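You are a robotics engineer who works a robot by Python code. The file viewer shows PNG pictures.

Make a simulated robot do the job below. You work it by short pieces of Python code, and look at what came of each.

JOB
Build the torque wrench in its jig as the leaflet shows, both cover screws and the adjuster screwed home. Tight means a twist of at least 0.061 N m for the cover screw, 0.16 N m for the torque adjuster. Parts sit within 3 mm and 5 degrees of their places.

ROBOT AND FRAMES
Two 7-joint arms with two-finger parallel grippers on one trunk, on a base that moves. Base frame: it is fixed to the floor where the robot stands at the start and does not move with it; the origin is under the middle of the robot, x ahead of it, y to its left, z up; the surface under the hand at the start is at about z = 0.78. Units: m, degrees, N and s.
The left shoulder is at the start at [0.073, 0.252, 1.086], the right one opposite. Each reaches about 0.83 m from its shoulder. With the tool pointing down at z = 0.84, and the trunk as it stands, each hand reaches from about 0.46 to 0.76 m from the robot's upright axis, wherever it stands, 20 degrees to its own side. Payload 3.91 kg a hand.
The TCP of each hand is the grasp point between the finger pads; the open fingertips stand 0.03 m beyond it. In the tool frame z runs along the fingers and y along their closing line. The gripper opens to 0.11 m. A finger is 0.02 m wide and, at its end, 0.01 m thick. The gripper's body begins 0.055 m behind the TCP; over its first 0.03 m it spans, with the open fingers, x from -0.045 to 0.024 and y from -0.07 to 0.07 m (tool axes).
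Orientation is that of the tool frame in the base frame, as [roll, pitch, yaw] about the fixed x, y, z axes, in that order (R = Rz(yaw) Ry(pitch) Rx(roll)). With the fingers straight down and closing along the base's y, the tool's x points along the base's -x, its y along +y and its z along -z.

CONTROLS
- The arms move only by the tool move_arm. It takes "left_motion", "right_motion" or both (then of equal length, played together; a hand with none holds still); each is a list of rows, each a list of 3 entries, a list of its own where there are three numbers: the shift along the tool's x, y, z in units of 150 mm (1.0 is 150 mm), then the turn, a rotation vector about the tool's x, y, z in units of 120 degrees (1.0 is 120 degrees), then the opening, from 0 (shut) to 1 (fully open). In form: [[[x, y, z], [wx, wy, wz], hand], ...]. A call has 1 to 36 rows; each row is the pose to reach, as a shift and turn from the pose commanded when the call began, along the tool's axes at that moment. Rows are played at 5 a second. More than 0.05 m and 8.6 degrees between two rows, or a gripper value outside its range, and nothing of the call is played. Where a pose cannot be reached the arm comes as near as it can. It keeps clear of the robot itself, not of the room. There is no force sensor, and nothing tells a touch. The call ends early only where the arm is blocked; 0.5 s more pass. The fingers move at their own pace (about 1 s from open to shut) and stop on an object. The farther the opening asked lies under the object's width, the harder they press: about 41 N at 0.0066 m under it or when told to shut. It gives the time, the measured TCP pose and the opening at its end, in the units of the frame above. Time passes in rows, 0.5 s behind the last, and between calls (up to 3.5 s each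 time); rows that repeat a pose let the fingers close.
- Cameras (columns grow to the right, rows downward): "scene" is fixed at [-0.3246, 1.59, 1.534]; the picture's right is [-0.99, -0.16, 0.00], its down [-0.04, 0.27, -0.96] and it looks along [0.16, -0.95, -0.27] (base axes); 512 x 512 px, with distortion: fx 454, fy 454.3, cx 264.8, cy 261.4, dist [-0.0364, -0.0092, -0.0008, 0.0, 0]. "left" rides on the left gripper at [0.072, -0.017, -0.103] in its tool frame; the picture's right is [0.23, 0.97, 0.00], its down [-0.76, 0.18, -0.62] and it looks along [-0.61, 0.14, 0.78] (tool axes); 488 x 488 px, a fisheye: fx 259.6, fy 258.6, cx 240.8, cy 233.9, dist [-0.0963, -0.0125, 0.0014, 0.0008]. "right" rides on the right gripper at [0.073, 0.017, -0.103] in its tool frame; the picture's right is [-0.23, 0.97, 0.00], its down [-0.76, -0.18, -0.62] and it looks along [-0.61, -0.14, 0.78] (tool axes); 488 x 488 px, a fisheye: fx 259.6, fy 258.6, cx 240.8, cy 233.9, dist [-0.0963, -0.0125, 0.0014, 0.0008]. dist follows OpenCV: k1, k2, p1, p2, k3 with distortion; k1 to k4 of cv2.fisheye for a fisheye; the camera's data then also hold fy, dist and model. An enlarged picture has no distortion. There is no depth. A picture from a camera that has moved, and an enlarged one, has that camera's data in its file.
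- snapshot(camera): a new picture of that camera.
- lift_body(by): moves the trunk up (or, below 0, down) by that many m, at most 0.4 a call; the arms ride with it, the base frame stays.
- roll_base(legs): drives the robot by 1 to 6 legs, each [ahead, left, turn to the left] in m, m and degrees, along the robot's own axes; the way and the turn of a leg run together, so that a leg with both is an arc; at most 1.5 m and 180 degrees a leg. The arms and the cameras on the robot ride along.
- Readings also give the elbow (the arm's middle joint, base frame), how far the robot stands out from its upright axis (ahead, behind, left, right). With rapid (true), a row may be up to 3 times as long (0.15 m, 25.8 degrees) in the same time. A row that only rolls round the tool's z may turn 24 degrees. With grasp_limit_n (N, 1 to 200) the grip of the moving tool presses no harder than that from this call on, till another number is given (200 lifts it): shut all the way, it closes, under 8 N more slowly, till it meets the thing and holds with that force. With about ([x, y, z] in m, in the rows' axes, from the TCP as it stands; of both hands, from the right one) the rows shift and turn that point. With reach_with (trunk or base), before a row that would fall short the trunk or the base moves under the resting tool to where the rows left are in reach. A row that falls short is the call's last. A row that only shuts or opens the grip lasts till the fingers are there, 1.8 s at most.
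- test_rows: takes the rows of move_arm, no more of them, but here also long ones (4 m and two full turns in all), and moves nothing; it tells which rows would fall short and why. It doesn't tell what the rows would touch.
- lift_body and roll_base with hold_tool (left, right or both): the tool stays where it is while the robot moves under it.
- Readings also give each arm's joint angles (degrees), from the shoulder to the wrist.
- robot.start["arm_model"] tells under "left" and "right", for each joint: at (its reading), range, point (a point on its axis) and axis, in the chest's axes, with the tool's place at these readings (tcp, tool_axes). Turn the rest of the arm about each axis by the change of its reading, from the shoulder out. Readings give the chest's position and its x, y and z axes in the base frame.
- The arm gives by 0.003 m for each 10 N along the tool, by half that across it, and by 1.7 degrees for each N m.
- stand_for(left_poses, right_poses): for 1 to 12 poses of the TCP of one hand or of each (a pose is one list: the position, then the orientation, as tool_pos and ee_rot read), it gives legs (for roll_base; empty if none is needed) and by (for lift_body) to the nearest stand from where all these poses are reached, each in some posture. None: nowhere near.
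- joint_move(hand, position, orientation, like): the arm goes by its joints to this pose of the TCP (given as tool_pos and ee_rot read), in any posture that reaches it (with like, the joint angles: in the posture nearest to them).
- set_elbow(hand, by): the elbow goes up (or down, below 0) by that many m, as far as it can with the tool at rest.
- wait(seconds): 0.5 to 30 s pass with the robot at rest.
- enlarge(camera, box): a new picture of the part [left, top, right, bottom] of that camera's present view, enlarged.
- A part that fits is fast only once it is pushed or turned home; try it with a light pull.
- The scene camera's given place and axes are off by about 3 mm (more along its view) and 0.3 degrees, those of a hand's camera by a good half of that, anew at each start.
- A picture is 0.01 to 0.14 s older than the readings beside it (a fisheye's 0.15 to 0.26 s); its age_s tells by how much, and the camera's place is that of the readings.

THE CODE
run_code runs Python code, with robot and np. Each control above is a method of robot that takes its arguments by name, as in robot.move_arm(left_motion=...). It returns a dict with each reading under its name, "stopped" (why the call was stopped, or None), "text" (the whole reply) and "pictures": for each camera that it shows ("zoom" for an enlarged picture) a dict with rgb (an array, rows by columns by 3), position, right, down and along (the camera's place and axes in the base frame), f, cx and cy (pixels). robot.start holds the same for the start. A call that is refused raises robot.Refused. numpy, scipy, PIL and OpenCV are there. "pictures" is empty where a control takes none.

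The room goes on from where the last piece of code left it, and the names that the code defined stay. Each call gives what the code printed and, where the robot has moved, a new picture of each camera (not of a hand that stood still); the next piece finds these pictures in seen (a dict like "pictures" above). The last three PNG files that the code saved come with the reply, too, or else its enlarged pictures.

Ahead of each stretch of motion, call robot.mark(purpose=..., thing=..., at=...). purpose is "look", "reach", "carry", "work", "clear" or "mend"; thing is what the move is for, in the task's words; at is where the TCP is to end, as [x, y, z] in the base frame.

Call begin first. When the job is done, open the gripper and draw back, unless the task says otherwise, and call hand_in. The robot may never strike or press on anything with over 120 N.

Request:
begin()

```text
The code runs in /workdir/runs/start0.
clock: 0.0
left_tool_pos: [0.4299, -0.0548, 1.0534]
left_ee_rot: [-180.0, 0.0, 180.0]
left_gripper_width: 0.1099
left_joint angles: [127.2, 1.7, -69.9, 90.2, 97.0, -110.1, 90.9]
left_elbow: [0.4021, 0.235, 1.1341]
right_tool_pos: [0.3482, -0.4077, 1.1488]
right_ee_rot: [-179.9, 0.0, 179.9]
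right_gripper_width: 0.1101
right_joint angles: [36.4, 118.0, 22.9, 112.6, 127.6, -102.6, 31.3]
right_elbow: [0.0828, -0.5387, 1.2506]
trunk travel left (down, up): [-0.35, 0.164]
robot x, y, heading: [-0.0005, -0.0024, -0.2]
stands out: [0.486, 0.306, 0.317, 0.62]
chest position: [0.0553, -0.0002, 1.0969]
chest axes: [[0.8595, 0.0, -0.5112], [0.0, 1.0, 0.0], [0.5112, 0.0, 0.8595]]
at 0 s; pictures: scene, right, left
```

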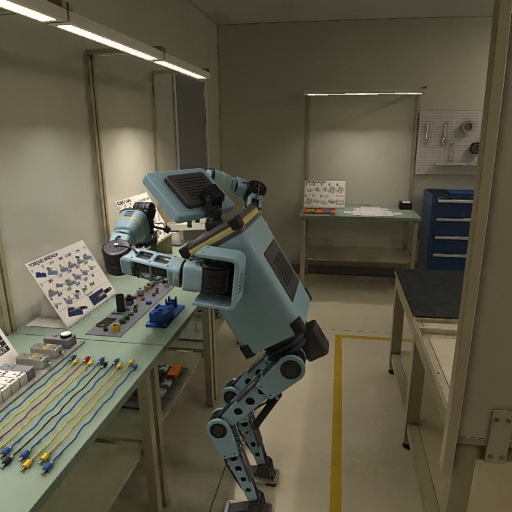

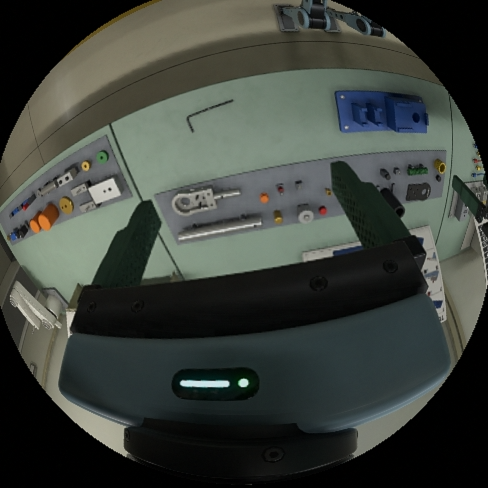

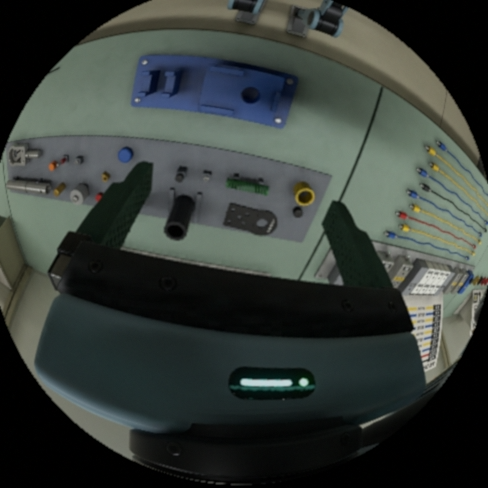

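```python
import numpy as np, cv2
from PIL import Image
print(robot.start.keys())
print(robot.start['arm_model'])
for k,v in robot.start['pictures'].items():
    print(k,{a:b for a,b in v.items() if a!='rgb'})
r=robot.enlarge(camera='scene',box=[20,235,120,335])
print(r['text'])
Image.fromarray(r['pictures']['zoom']['rgb']).save('z1.png')
print(r['pictures']['zoom']['rgb'].shape)
r=robot.enlarge(camera='scene',box=[85,255,195,365])
Image.fromarray(r['pictures']['zoom']['rgb']).save('z2.png')
```

```text
dict_keys(['stopped', 'text', 'clock', 'left_tool_pos', 'left_ee_rot', 'left_gripper_width', 'left_joint angles', 'left_elbow', 'right_tool_pos', 'right_ee_rot', 'right_gripper_width', 'right_joint angles', 'right_elbow', 'trunk travel left (down, up)', 'robot x, y, heading', 'stands out', 'chest position', 'chest axes', 'pictures', 'arm_model'])
{'left': {'at': [127.2, 1.68, -69.92, 90.17, 96.95, -110.12, 90.9], 'range': [[-66.0, 170.0], [-23.0, 147.0], [-147.0, 147.0], [2.0, 144.0], [-164.0, 164.0], [-115.0, 115.0], [-172.0, 172.0]], 'point': [[0.02, 0.182, 0.0], [0.02, 0.252, 0.0], [0.0995, 0.2549, 0.0603], [0.2794, 0.2336, 0.2098], [0.2848, 0.1421, 0.2563], [0.2455, -0.0541, 0.3166], [0.2736, -0.0541, 0.2693]], 'axis': [[0.0, -1.0, 0.0], [-0.6047, 0.0, 0.7965], [-0.7961, -0.0293, -0.6044], [0.5759, -0.3432, -0.742], [0.1881, 0.9389, -0.2883], [-0.8594, 0.0153, -0.511], [-0.5111, 0.0, 0.8595]], 'slides': [False, False, False, False, False, False, False], 'tcp': [0.3426, -0.054, 0.1532], 'tool_axes': [[-0.8595, -0.0003, -0.5111], [-0.0003, 1.0, -0.0001], [0.5111, 0.0, -0.8595]]}, 'right': {'at': [36.38, 117.98, 22.87, 112.59, 127.57, -102.63, 31.27], 'range': [[-66.0, 170.0], [-23.0, 147.0], [-147.0, 147.0], [2.0, 144.0], [-164.0, 164.0], [-115.0, 115.0], [-172.0, 172.0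]], 'point': [[0.02, -0.182, 0.0], [0.02, -0.252, 0.0], [-0.0078, -0.3402, 0.0377], [-0.0565, -0.5404, 0.1504], [0.0014, -0.5129, 0.2307], [0.1275, -0.4069, 0.3591], [0.1557, -0.407, 0.3119]], 'axis': [[0.0, -1.0, 0.0], [-0.8051, 0.0, -0.5931], [-0.2782, -0.8831, 0.3777], [-0.7956, 0.4322, 0.4245], [0.6038, 0.5076, 0.6146], [0.4453, -0.8543, 0.2682], [0.5131, -0.0019, -0.8583]], 'slides': [False, False, False, False, False, False, False], 'tcp': [0.225, -0.4072, 0.1961], 'tool_axes': [[-0.8583, -0.0009, -0.5131], [0.0002, 1.0, -0.0021], [0.5131, -0.0019, -0.8583]]}}
scene {'position': array([-0.3246,  1.59  ,  1.534 ]), 'right': array([-0.9864, -0.1641,  0.    ]), 'down': array([-0.0443,  0.2666, -0.9628]), 'along': array([ 0.158 , -0.9497, -0.2702]), 'f': 454.0, 'cx': 264.8, 'cy': 261.4, 'fy': 454.3, 'dist': array([-0.0364, -0.0092, -0.0008,  0.    ,  0.    ]), 'model': 'radial', 'age_s': 0.103}
right {'position': array([ 0.2771, -0.3914,  1.253 ]), 'right': array([ 0.2254,  0.9742, -0.0014]), 'down': array([ 0.7605, -0.175 ,  0.6252]), 'along': array([ 0.6089, -0.1419, -0.7805]), 'f': 259.6, 'cx': 240.8, 'cy': 233.9, 'fy': 258.6, 'dist': array([-0.0963, -0.0125,  0.0014,  0.0008]), 'model': 'fisheye', 'age_s': 0.185}
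left {'position': array([ 0.356 , -0.0712,  1.1557]), 'right': array([-2.256e-01,  9.742e-01,  4.000e-04]), 'down': array([0.7624, 0.1764, 0.6226]), 'along': array([ 0.6065,  0.1407, -0.7825]), 'f': 259.6, 'cx': 240.8, 'cy': 233.9, 'fy': 258.6, 'dist': array([-0.0963, -0.0125,  0.0014,  0.0008]), 'model': 'fisheye', 'age_s': 0.206}
4.98 times; it has an f, cx and cy of its own
(512, 512, 3)
at 0 s; pictures: z1.png, z2.png
```

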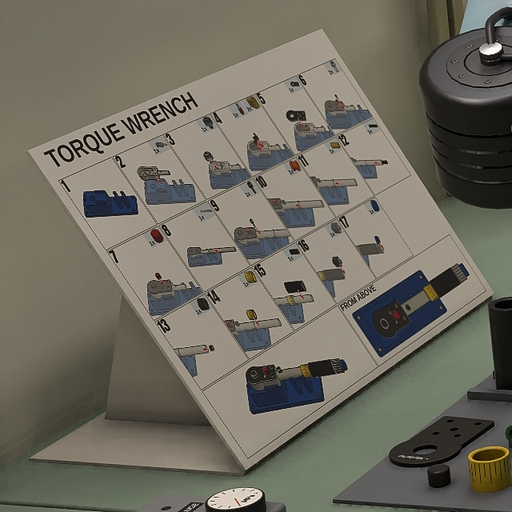

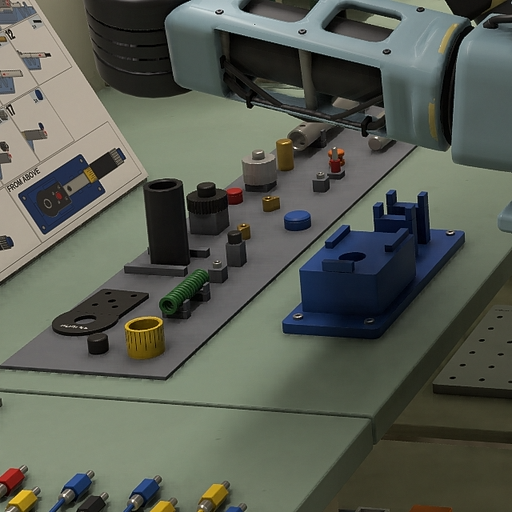

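```python
def zoom(cam,box,name=None,show=True):
    r=robot.enlarge(camera=cam,box=[int(b) for b in box])
    p=r['pictures']['zoom']
    if name: Image.fromarray(p['rgb']).save(name)
    return p
a=zoom('scene',[28,245,108,325])
im=Image.fromarray(a['rgb']).resize((1536,1536),Image.LANCZOS); im.save('z1.png')
print({k:v for k,v in a.items() if k!='rgb'})
b=zoom('right',[290,215,450,330],'z2.png')
print({k:v for k,v in b.items() if k!='rgb'}, b['rgb'].shape)
```

```text
{'position': array([-0.3246,  1.59  ,  1.534 ]), 'right': array([-0.9864, -0.1641,  0.    ]), 'down': array([-0.0443,  0.2666, -0.9628]), 'along': array([ 0.158 , -0.9497, -0.2702]), 'f': 2830.6, 'cx': 1494.1, 'cy': 106.5, 'age_s': 0.103}
{'position': array([ 0.2771, -0.3914,  1.253 ]), 'right': array([ 0.2254,  0.9742, -0.0014]), 'down': array([ 0.7605, -0.175 ,  0.6252]), 'along': array([ 0.6089, -0.1419, -0.7805]), 'f': 408.8, 'cx': -79.0, 'cy': 135.5, 'age_s': 0.185} (488, 488, 3)
at 0 s; pictures: z1.png, z2.png
```

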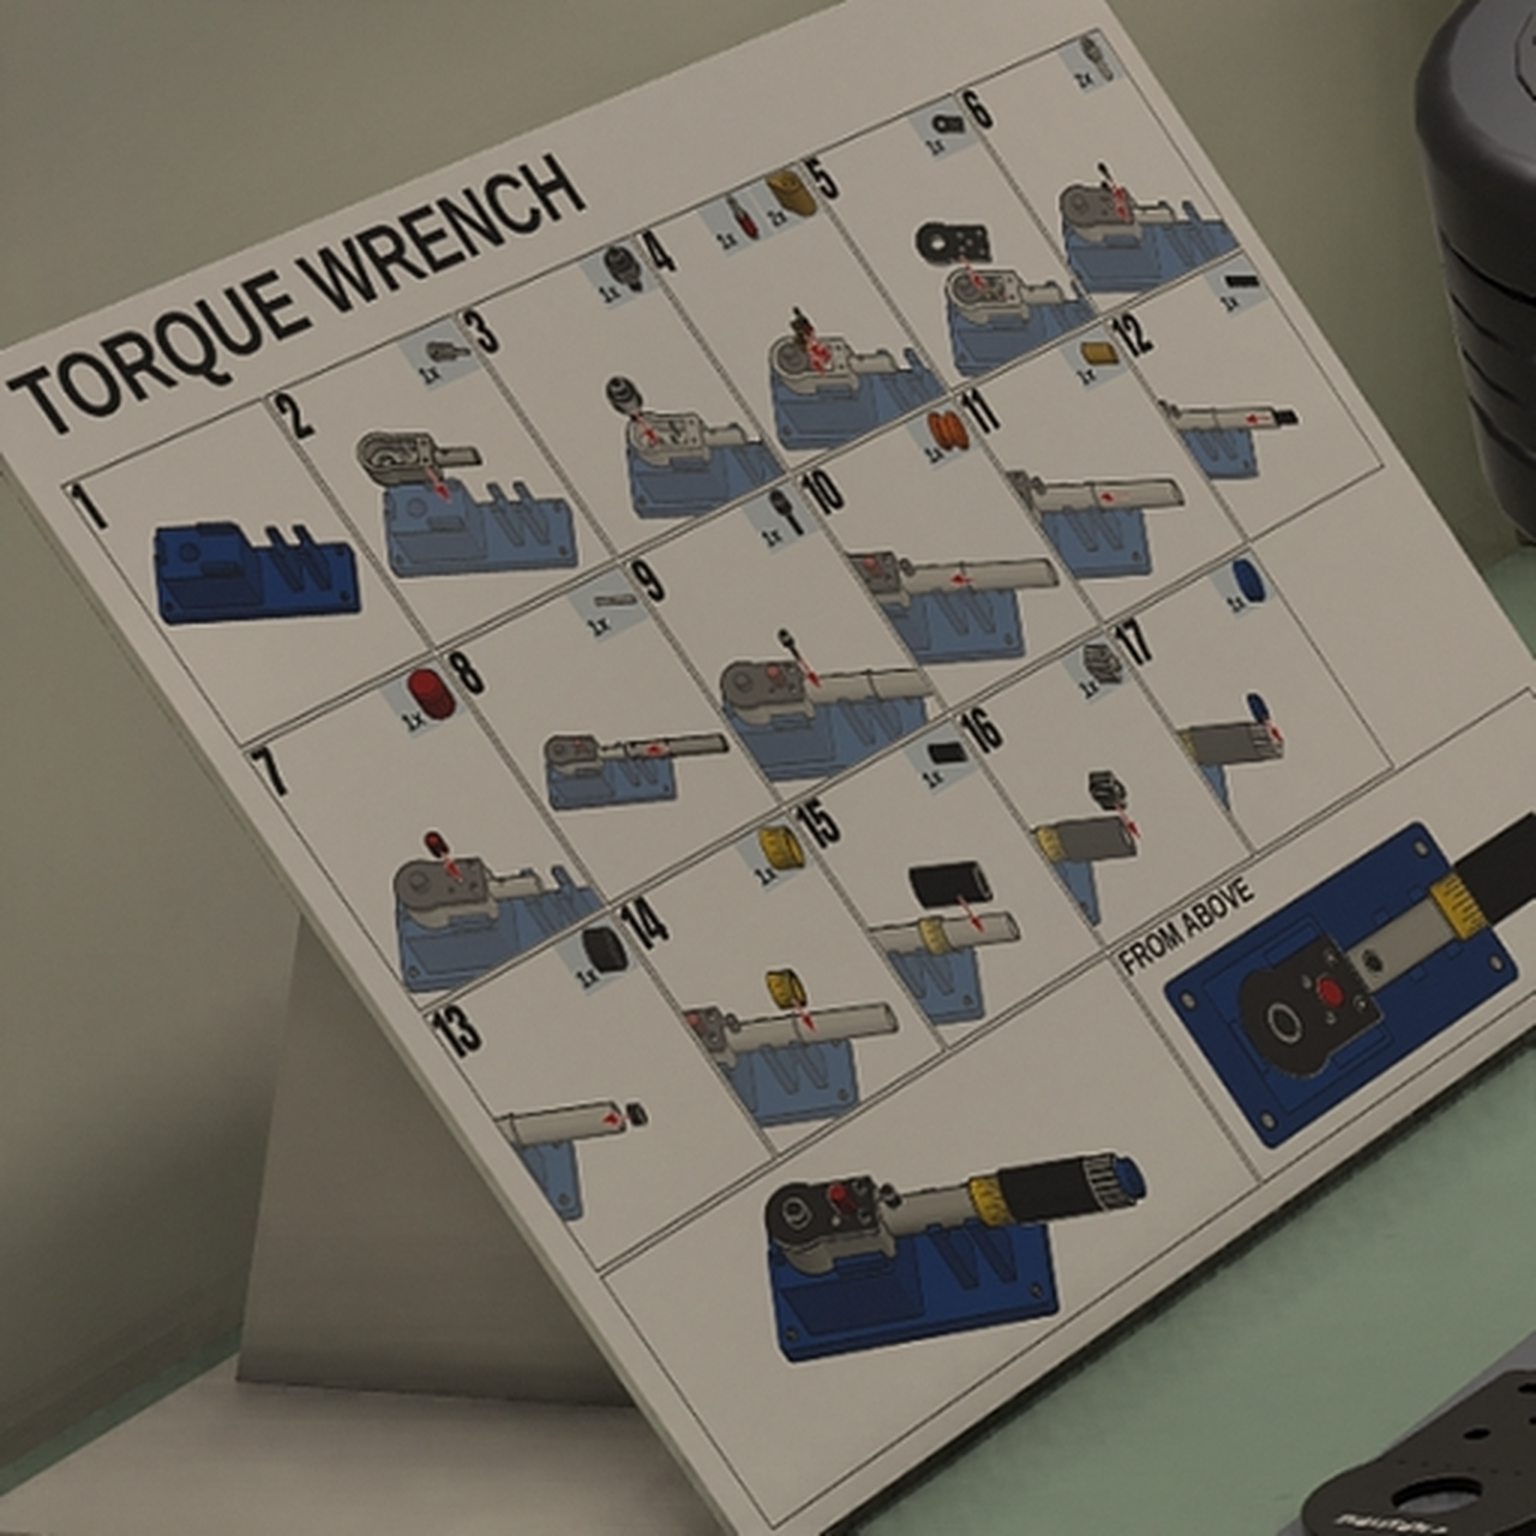

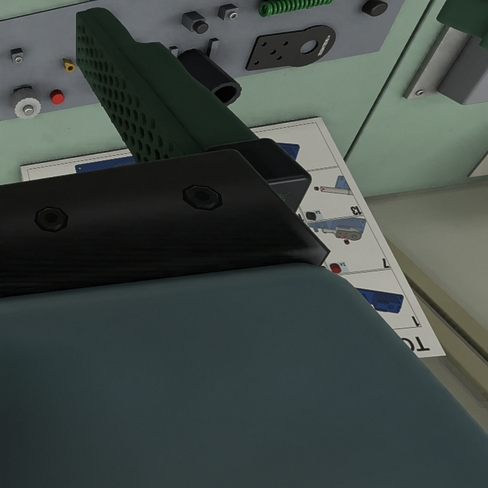

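```python
def big(p,name,s=2):
    im=Image.fromarray(p['rgb']); im.resize((im.width*s,im.height*s),Image.LANCZOS).save(name)
big(zoom('right',[160,160,270,270]),'z1.png')
big(zoom('right',[250,155,340,245]),'z2.png')
big(zoom('right',[360,140,455,235]),'z3.png')
```

```text
at 0 s; pictures: z1.png, z2.png, z3.png
```

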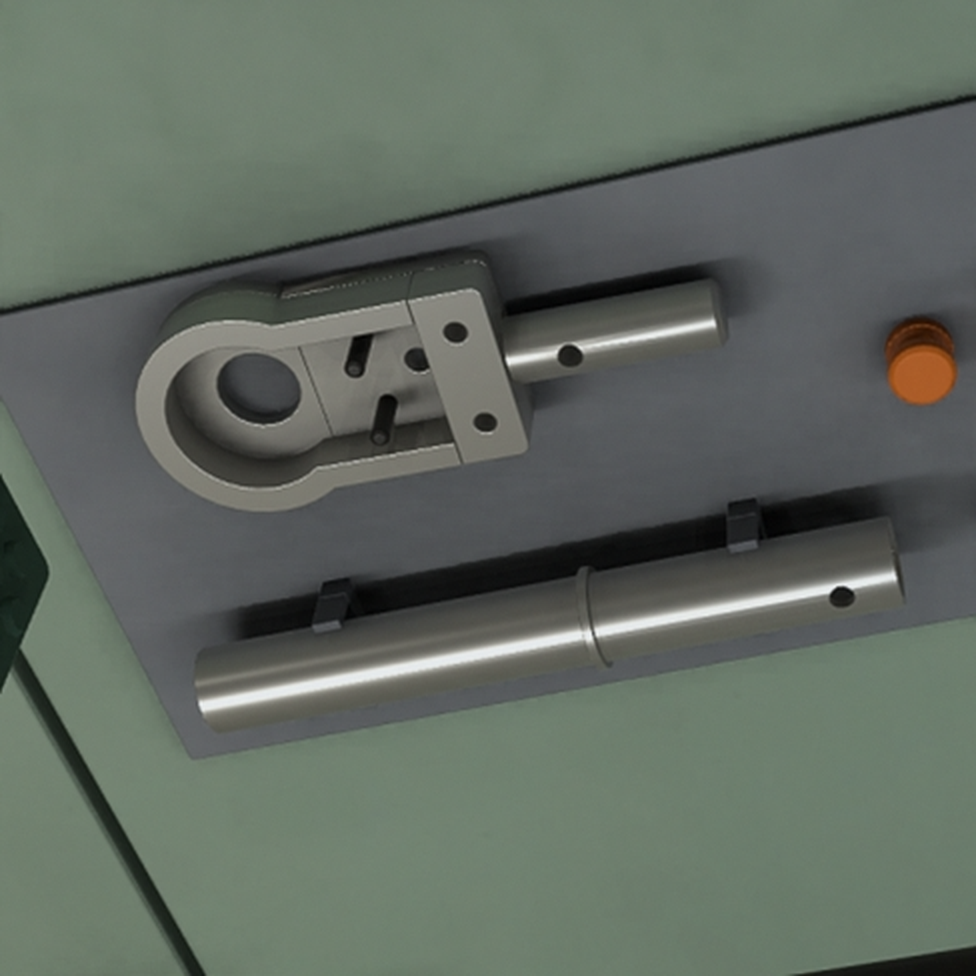

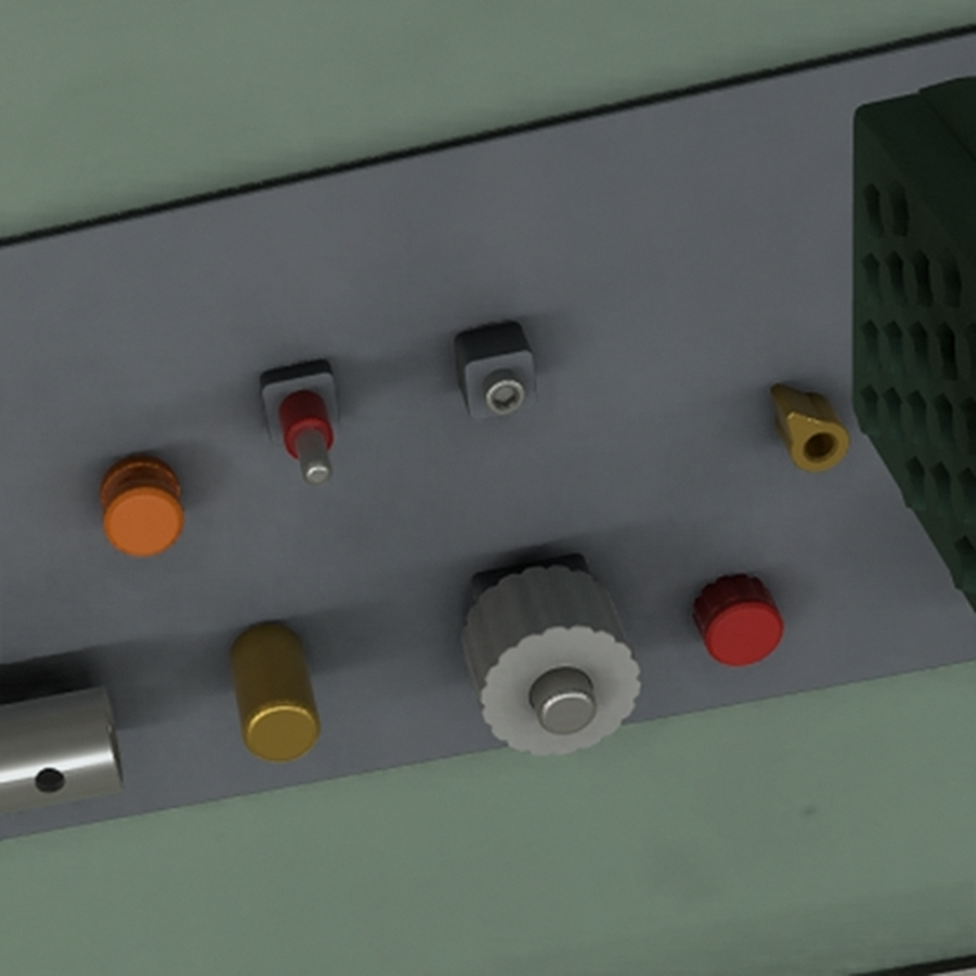

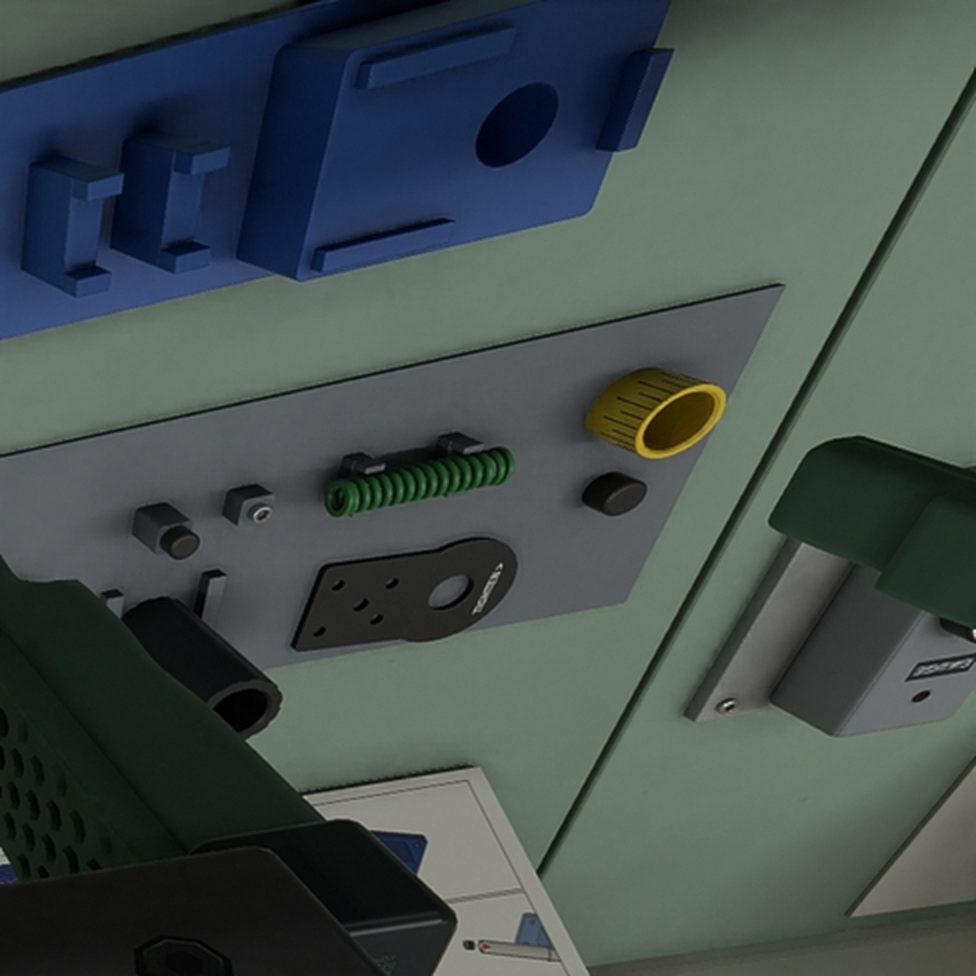

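```python
big(zoom('left',[125,15,305,165]),'z1.png')
big(zoom('left',[155,150,325,250]),'z2.png')
big(zoom('left',[10,120,145,230]),'z3.png')
```

```text
at 0 s; pictures: z1.png, z2.png, z3.png
```

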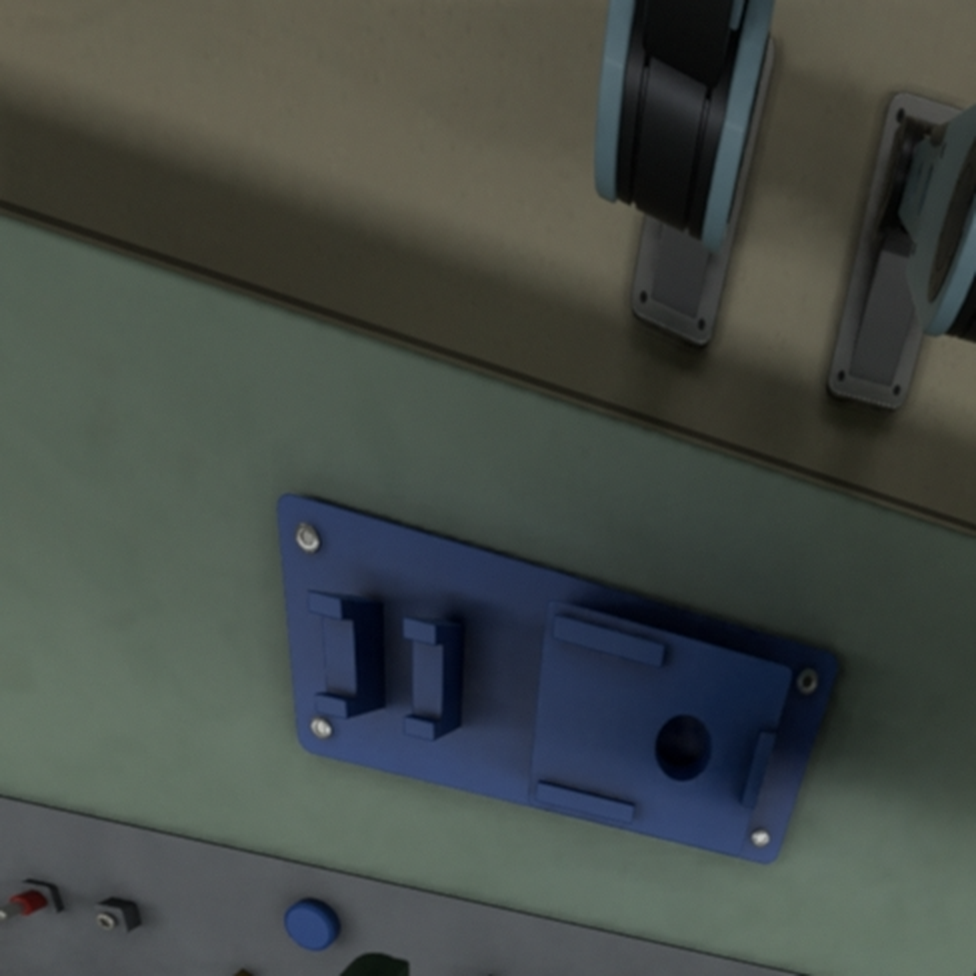

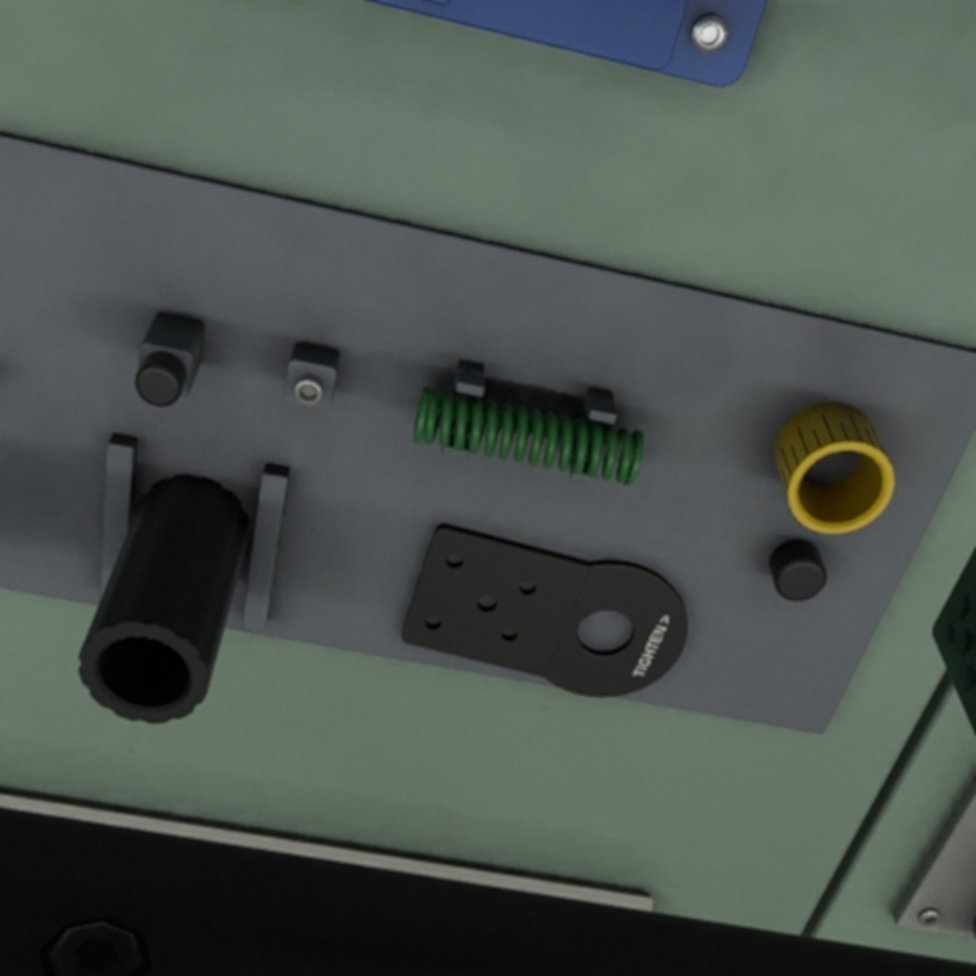

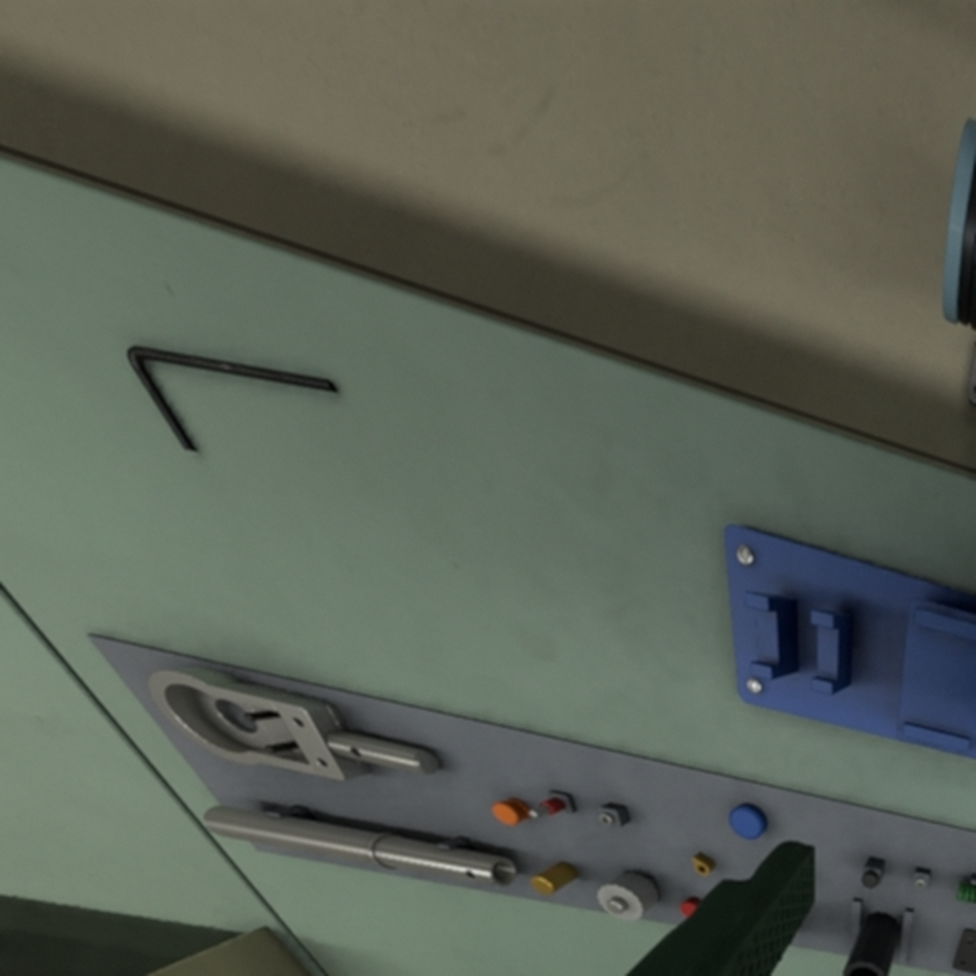

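```python
ps=[zoom('scene',[24,238,116,330]) for _ in range(6)]
print([np.abs(p['rgb'].astype(float)-ps[0]['rgb']).mean() for p in ps])
A=zoom('scene',[28,245,108,325])
acc=np.mean([zoom('scene',[28,245,108,325])['rgb'].astype(float) for _ in range(8)],0)
src=np.float32([[63,485],[1100,28],[1383,467],[422,1010]])/3
# step grid: 3 rows; corners (row1 top-left,row1 top-right,row2 bottom-right,row 2 bottom-left)
dst=np.float32([[0,0],[2400,0],[2400,900],[0,900]])+20
H=cv2.getPerspectiveTransform(src,dst)
W=cv2.warpPerspective(acc.astype(np.float32),H,(2440,2000),flags=cv2.INTER_LANCZOS4)
W=np.clip(W*1.6,0,255).astype(np.uint8)
Image.fromarray(W[:940,:1240]).save('z1.png');Image.fromarray(W[:940,1200:]).save('z2.png');Image.fromarray(W[900:,:]).resize((1830,825)).save('z3.png')
```

```text
[np.float64(0.0), np.float64(0.7994194030761719), np.float64(0.7975896199544271), np.float64(0.7974764506022135), np.float64(0.7980066935221354), np.float64(0.7996025085449219)]
at 0 s; pictures: z1.png, z2.png, z3.png
```

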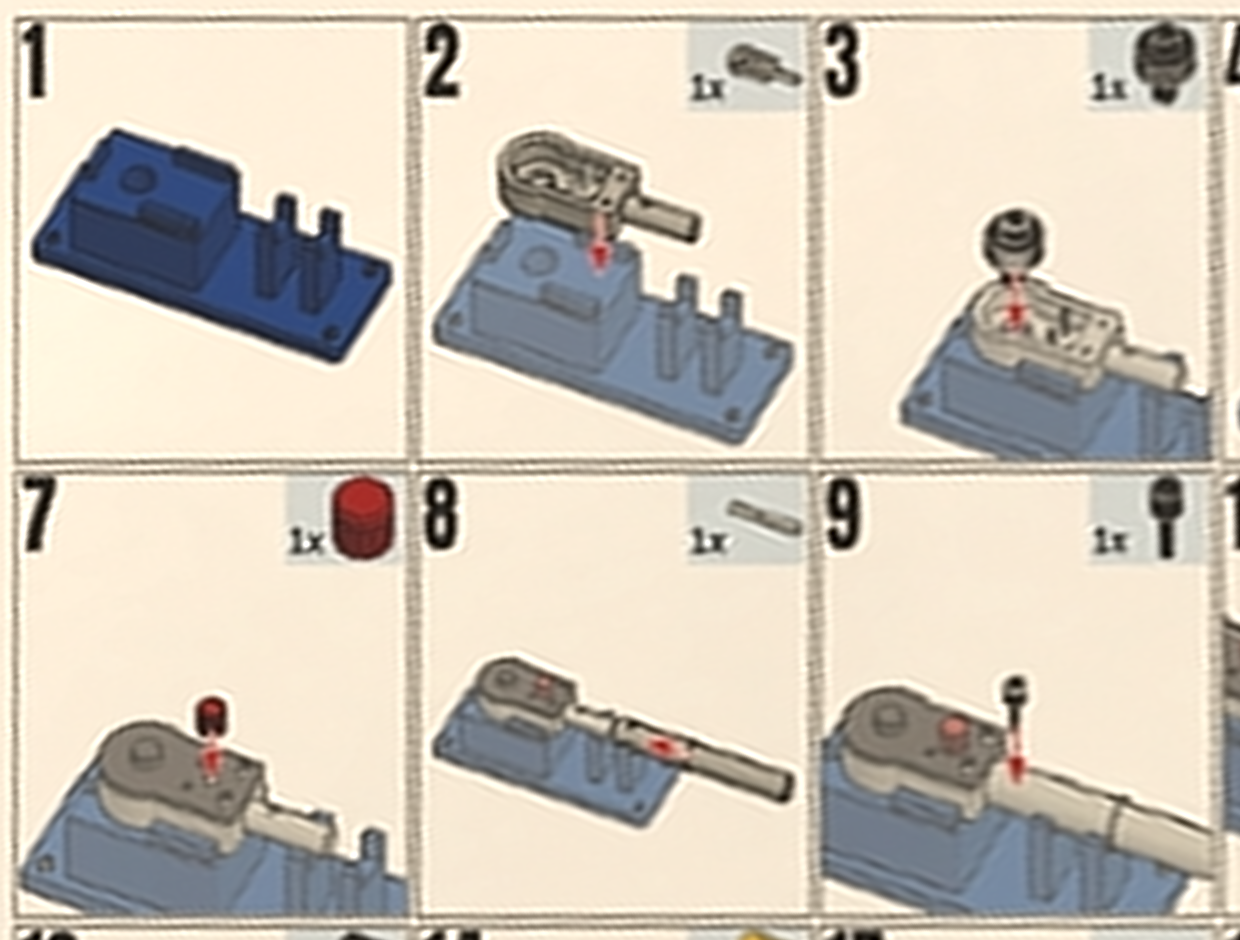

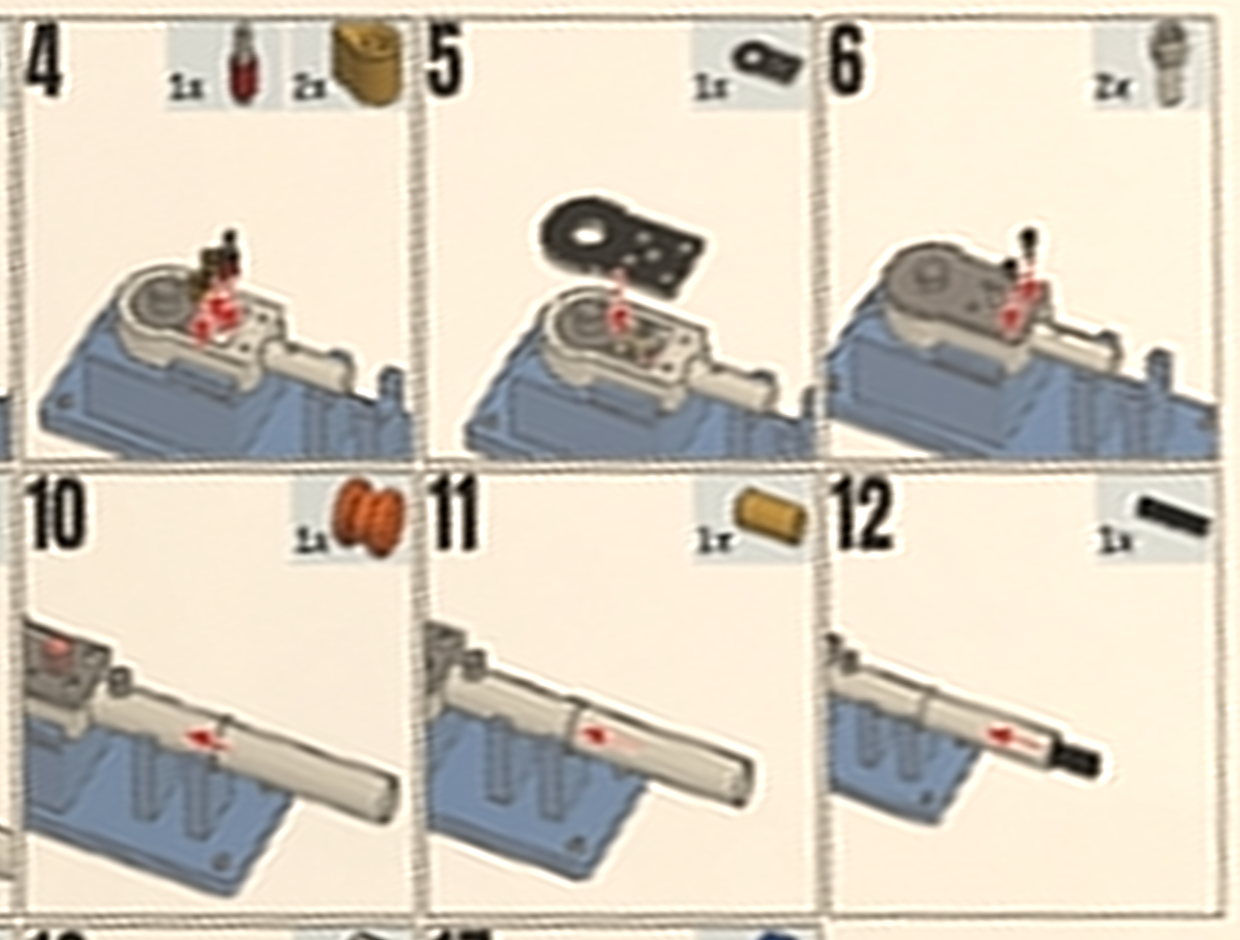

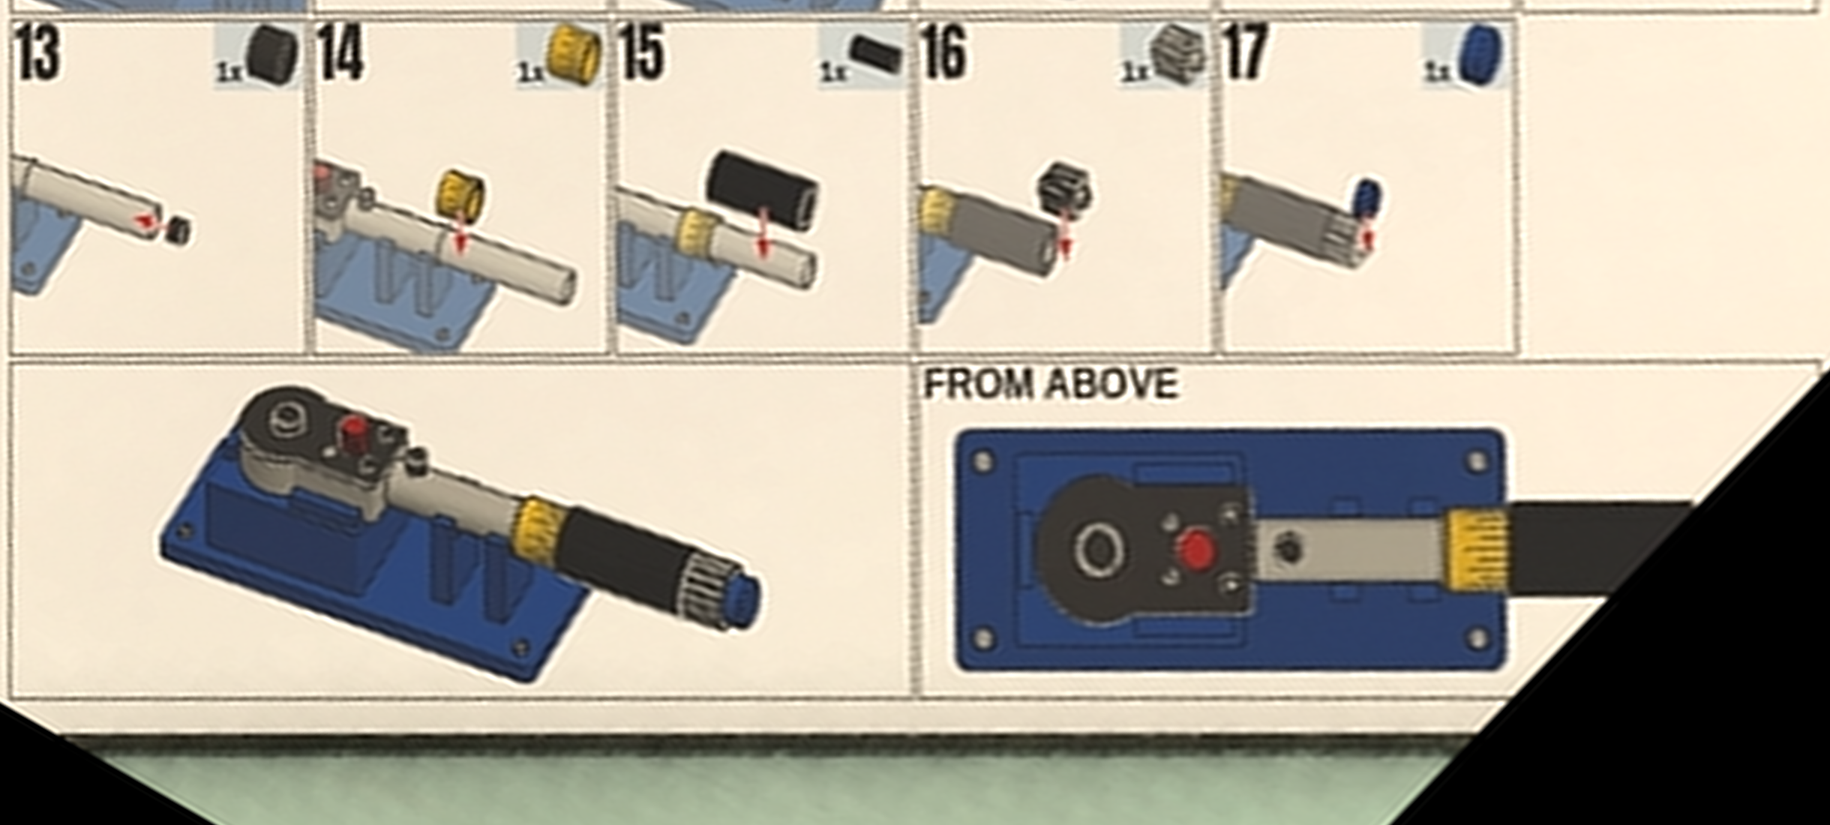

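```python
import numpy as np, cv2, pickle, copy
from PIL import Image
from scipy.spatial.transform import Rotation as Rot, Slerp
from scipy.optimize import least_squares
np.set_printoptions(precision=4,suppress=True,linewidth=160)
def Rrpy(r): return Rot.from_euler('xyz',r,degrees=True).as_matrix()
def rpy(R): return Rot.from_matrix(R).as_euler('xyz',degrees=True)
def Rax(a,deg):
    a=np.array(a,float); return Rot.from_rotvec(a/np.linalg.norm(a)*np.radians(deg)).as_matrix()
def nrm(v): v=np.array(v,float); return v/np.linalg.norm(v)
def camR(p):
    M=np.array([p['right'],p['down'],p['along']],float).T
    U,_,Vt=np.linalg.svd(M); return U@Vt
def proj(p,X):
    X=np.asarray(X,float); sh=X.shape[:-1]; X=X.reshape(-1,3)
    c=(X-p['position'])@camR(p)
    m=p.get('model'); fx=p['f']; fy=p.get('fy',fx)
    if m=='fisheye':
        r=np.hypot(c[:,0],c[:,1]); th=np.arctan2(r,c[:,2]); k=p['dist']
        td=th*(1+k[0]*th**2+k[1]*th**4+k[2]*th**6+k[3]*th**8)
        s=td/np.maximum(r,1e-12); x=c[:,0]*s; y=c[:,1]*s
    else:
        x=c[:,0]/c[:,2]; y=c[:,1]/c[:,2]
        if m=='radial':
            k1,k2,p1,p2,k3=p['dist']; r2=x*x+y*y; g=1+k1*r2+k2*r2*r2+k3*r2**3
            x,y=x*g+2*p1*x*y+p2*(r2+2*x*x), y*g+p1*(r2+2*y*y)+2*p2*x*y
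    return np.stack([fx*x+p['cx'],fy*y+p['cy']],-1).reshape(sh+(2,))
def ray(p,uv):
    uv=np.asarray(uv,float); m=p.get('model'); fx=p['f']; fy=p.get('fy',fx)
    x=(uv[...,0]-p['cx'])/fx; y=(uv[...,1]-p['cy'])/fy
    if m=='fisheye':
        td=np.hypot(x,y); th=td.copy() if hasattr(td,'copy') else td; k=p['dist']
        for _ in range(20):
            fv=th*(1+k[0]*th**2+k[1]*th**4+k[2]*th**6+k[3]*th**8)-td
            th=th-fv/(1+3*k[0]*th**2+5*k[1]*th**4+7*k[2]*th**6+9*k[3]*th**8)
        s=np.sin(th)/np.maximum(td,1e-12); d=np.stack([x*s,y*s,np.cos(th)],-1)
    else:
        if m=='radial':
            k1,k2,p1,p2,k3=p['dist']; x0,y0=x,y
            for _ in range(15):
                r2=x*x+y*y; g=1+k1*r2+k2*r2*r2+k3*r2**3
                x,y=(x0-(2*p1*x*y+p2*(r2+2*x*x)))/g,(y0-(p1*(r2+2*y*y)+2*p2*x*y))/g
        d=np.stack([x,y,np.ones_like(x)],-1)
    d=d@camR(p).T
    return d/np.linalg.norm(d,axis=-1,keepdims=True)
def onz(p,uv,z):
    d=ray(p,uv); t=(z-p['position'][2])/d[...,2]; return p['position']+d*t[...,None]
def tri(obs):
    A=np.zeros((3,3)); b=np.zeros(3); L=[]
    for p,uv in obs:
        d=ray(p,uv); P=np.eye(3)-np.outer(d,d); A+=P; b+=P@p['position']; L.append((P,p['position']))
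    X=np.linalg.solve(A,b); return X,np.array([np.linalg.norm(P@(X-o)) for P,o in L])*1000
def tiles(cam,boxes): return [zoom(cam,b) for b in boxes]
def ortho(ps,z,x0,x1,y0,y1,res):
    # picture: up = +x, right = -y
    xs=np.arange(x1,x0,-res); ys=np.arange(y1,y0,-res)
    Y,X=np.meshgrid(ys,xs); P=np.stack([X,Y,np.full_like(X,z)],-1)
    out=np.zeros(X.shape+(3,),np.uint8); best=np.zeros(X.shape)
    if isinstance(ps,dict): ps=[ps]
    for p in ps:
        uv=proj(p,P).astype(np.float32); h,w=p['rgb'].shape[:2]
        m=np.minimum(np.minimum(uv[...,0],w-1-uv[...,0]),np.minimum(uv[...,1],h-1-uv[...,1]))
        m=np.where(((P-p['position'])@p['along'])>0,m,-1)
        im=cv2.remap(p['rgb'],uv[...,0],uv[...,1],cv2.INTER_CUBIC)
        k=m>best; out[k]=im[k]; best[k]=m[k]
    return out
def gridon(im,x1,y1,res,step=0.05):
    im=im.copy(); h,w=im.shape[:2]
    for x in np.arange(np.floor(x1/step)*step,x1-h*res,-step):
        v=int(round((x1-x)/res)); cv2.line(im,(0,v),(12,v),(255,255,0),1); cv2.line(im,(w-12,v),(w,v),(255,255,0),1); cv2.putText(im,'%.3f'%x,(14,v+4),0,0.4,(255,255,0),1)
    for y in np.arange(np.floor(y1/step)*step,y1-w*res,-step):
        u=int(round((y1-y)/res)); cv2.line(im,(u,0),(u,12),(255,255,0),1); cv2.line(im,(u,h-12),(u,h),(255,255,0),1); cv2.putText(im,'%.3f'%y,(u-20,24),0,0.4,(255,255,0),1)
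    return im
S0={}
S0['right']=tiles('right',[[x,y,x+84,y+84] for x in range(130,400,64) for y in (70,130,190)])
S0['left']=tiles('left',[[x,y,x+84,y+84] for x in range(20,300,64) for y in (40,105,170)])
S0['scene']=tiles('scene',[[x,y,x+84,y+84] for x in (75,130) for y in (240,275)])
oR=gridon(ortho(S0['right'],0.78,0.25,0.70,-0.66,0.14,0.0005),0.70,0.14,0.0005)
oL=gridon(ortho(S0['left'],0.78,0.25,0.70,-0.66,0.14,0.0005),0.70,0.14,0.0005)
Image.fromarray(oR).save('z1.png');Image.fromarray(oL).save('z2.png')
```

```text
at 0 s; pictures: z1.png, z2.png
```

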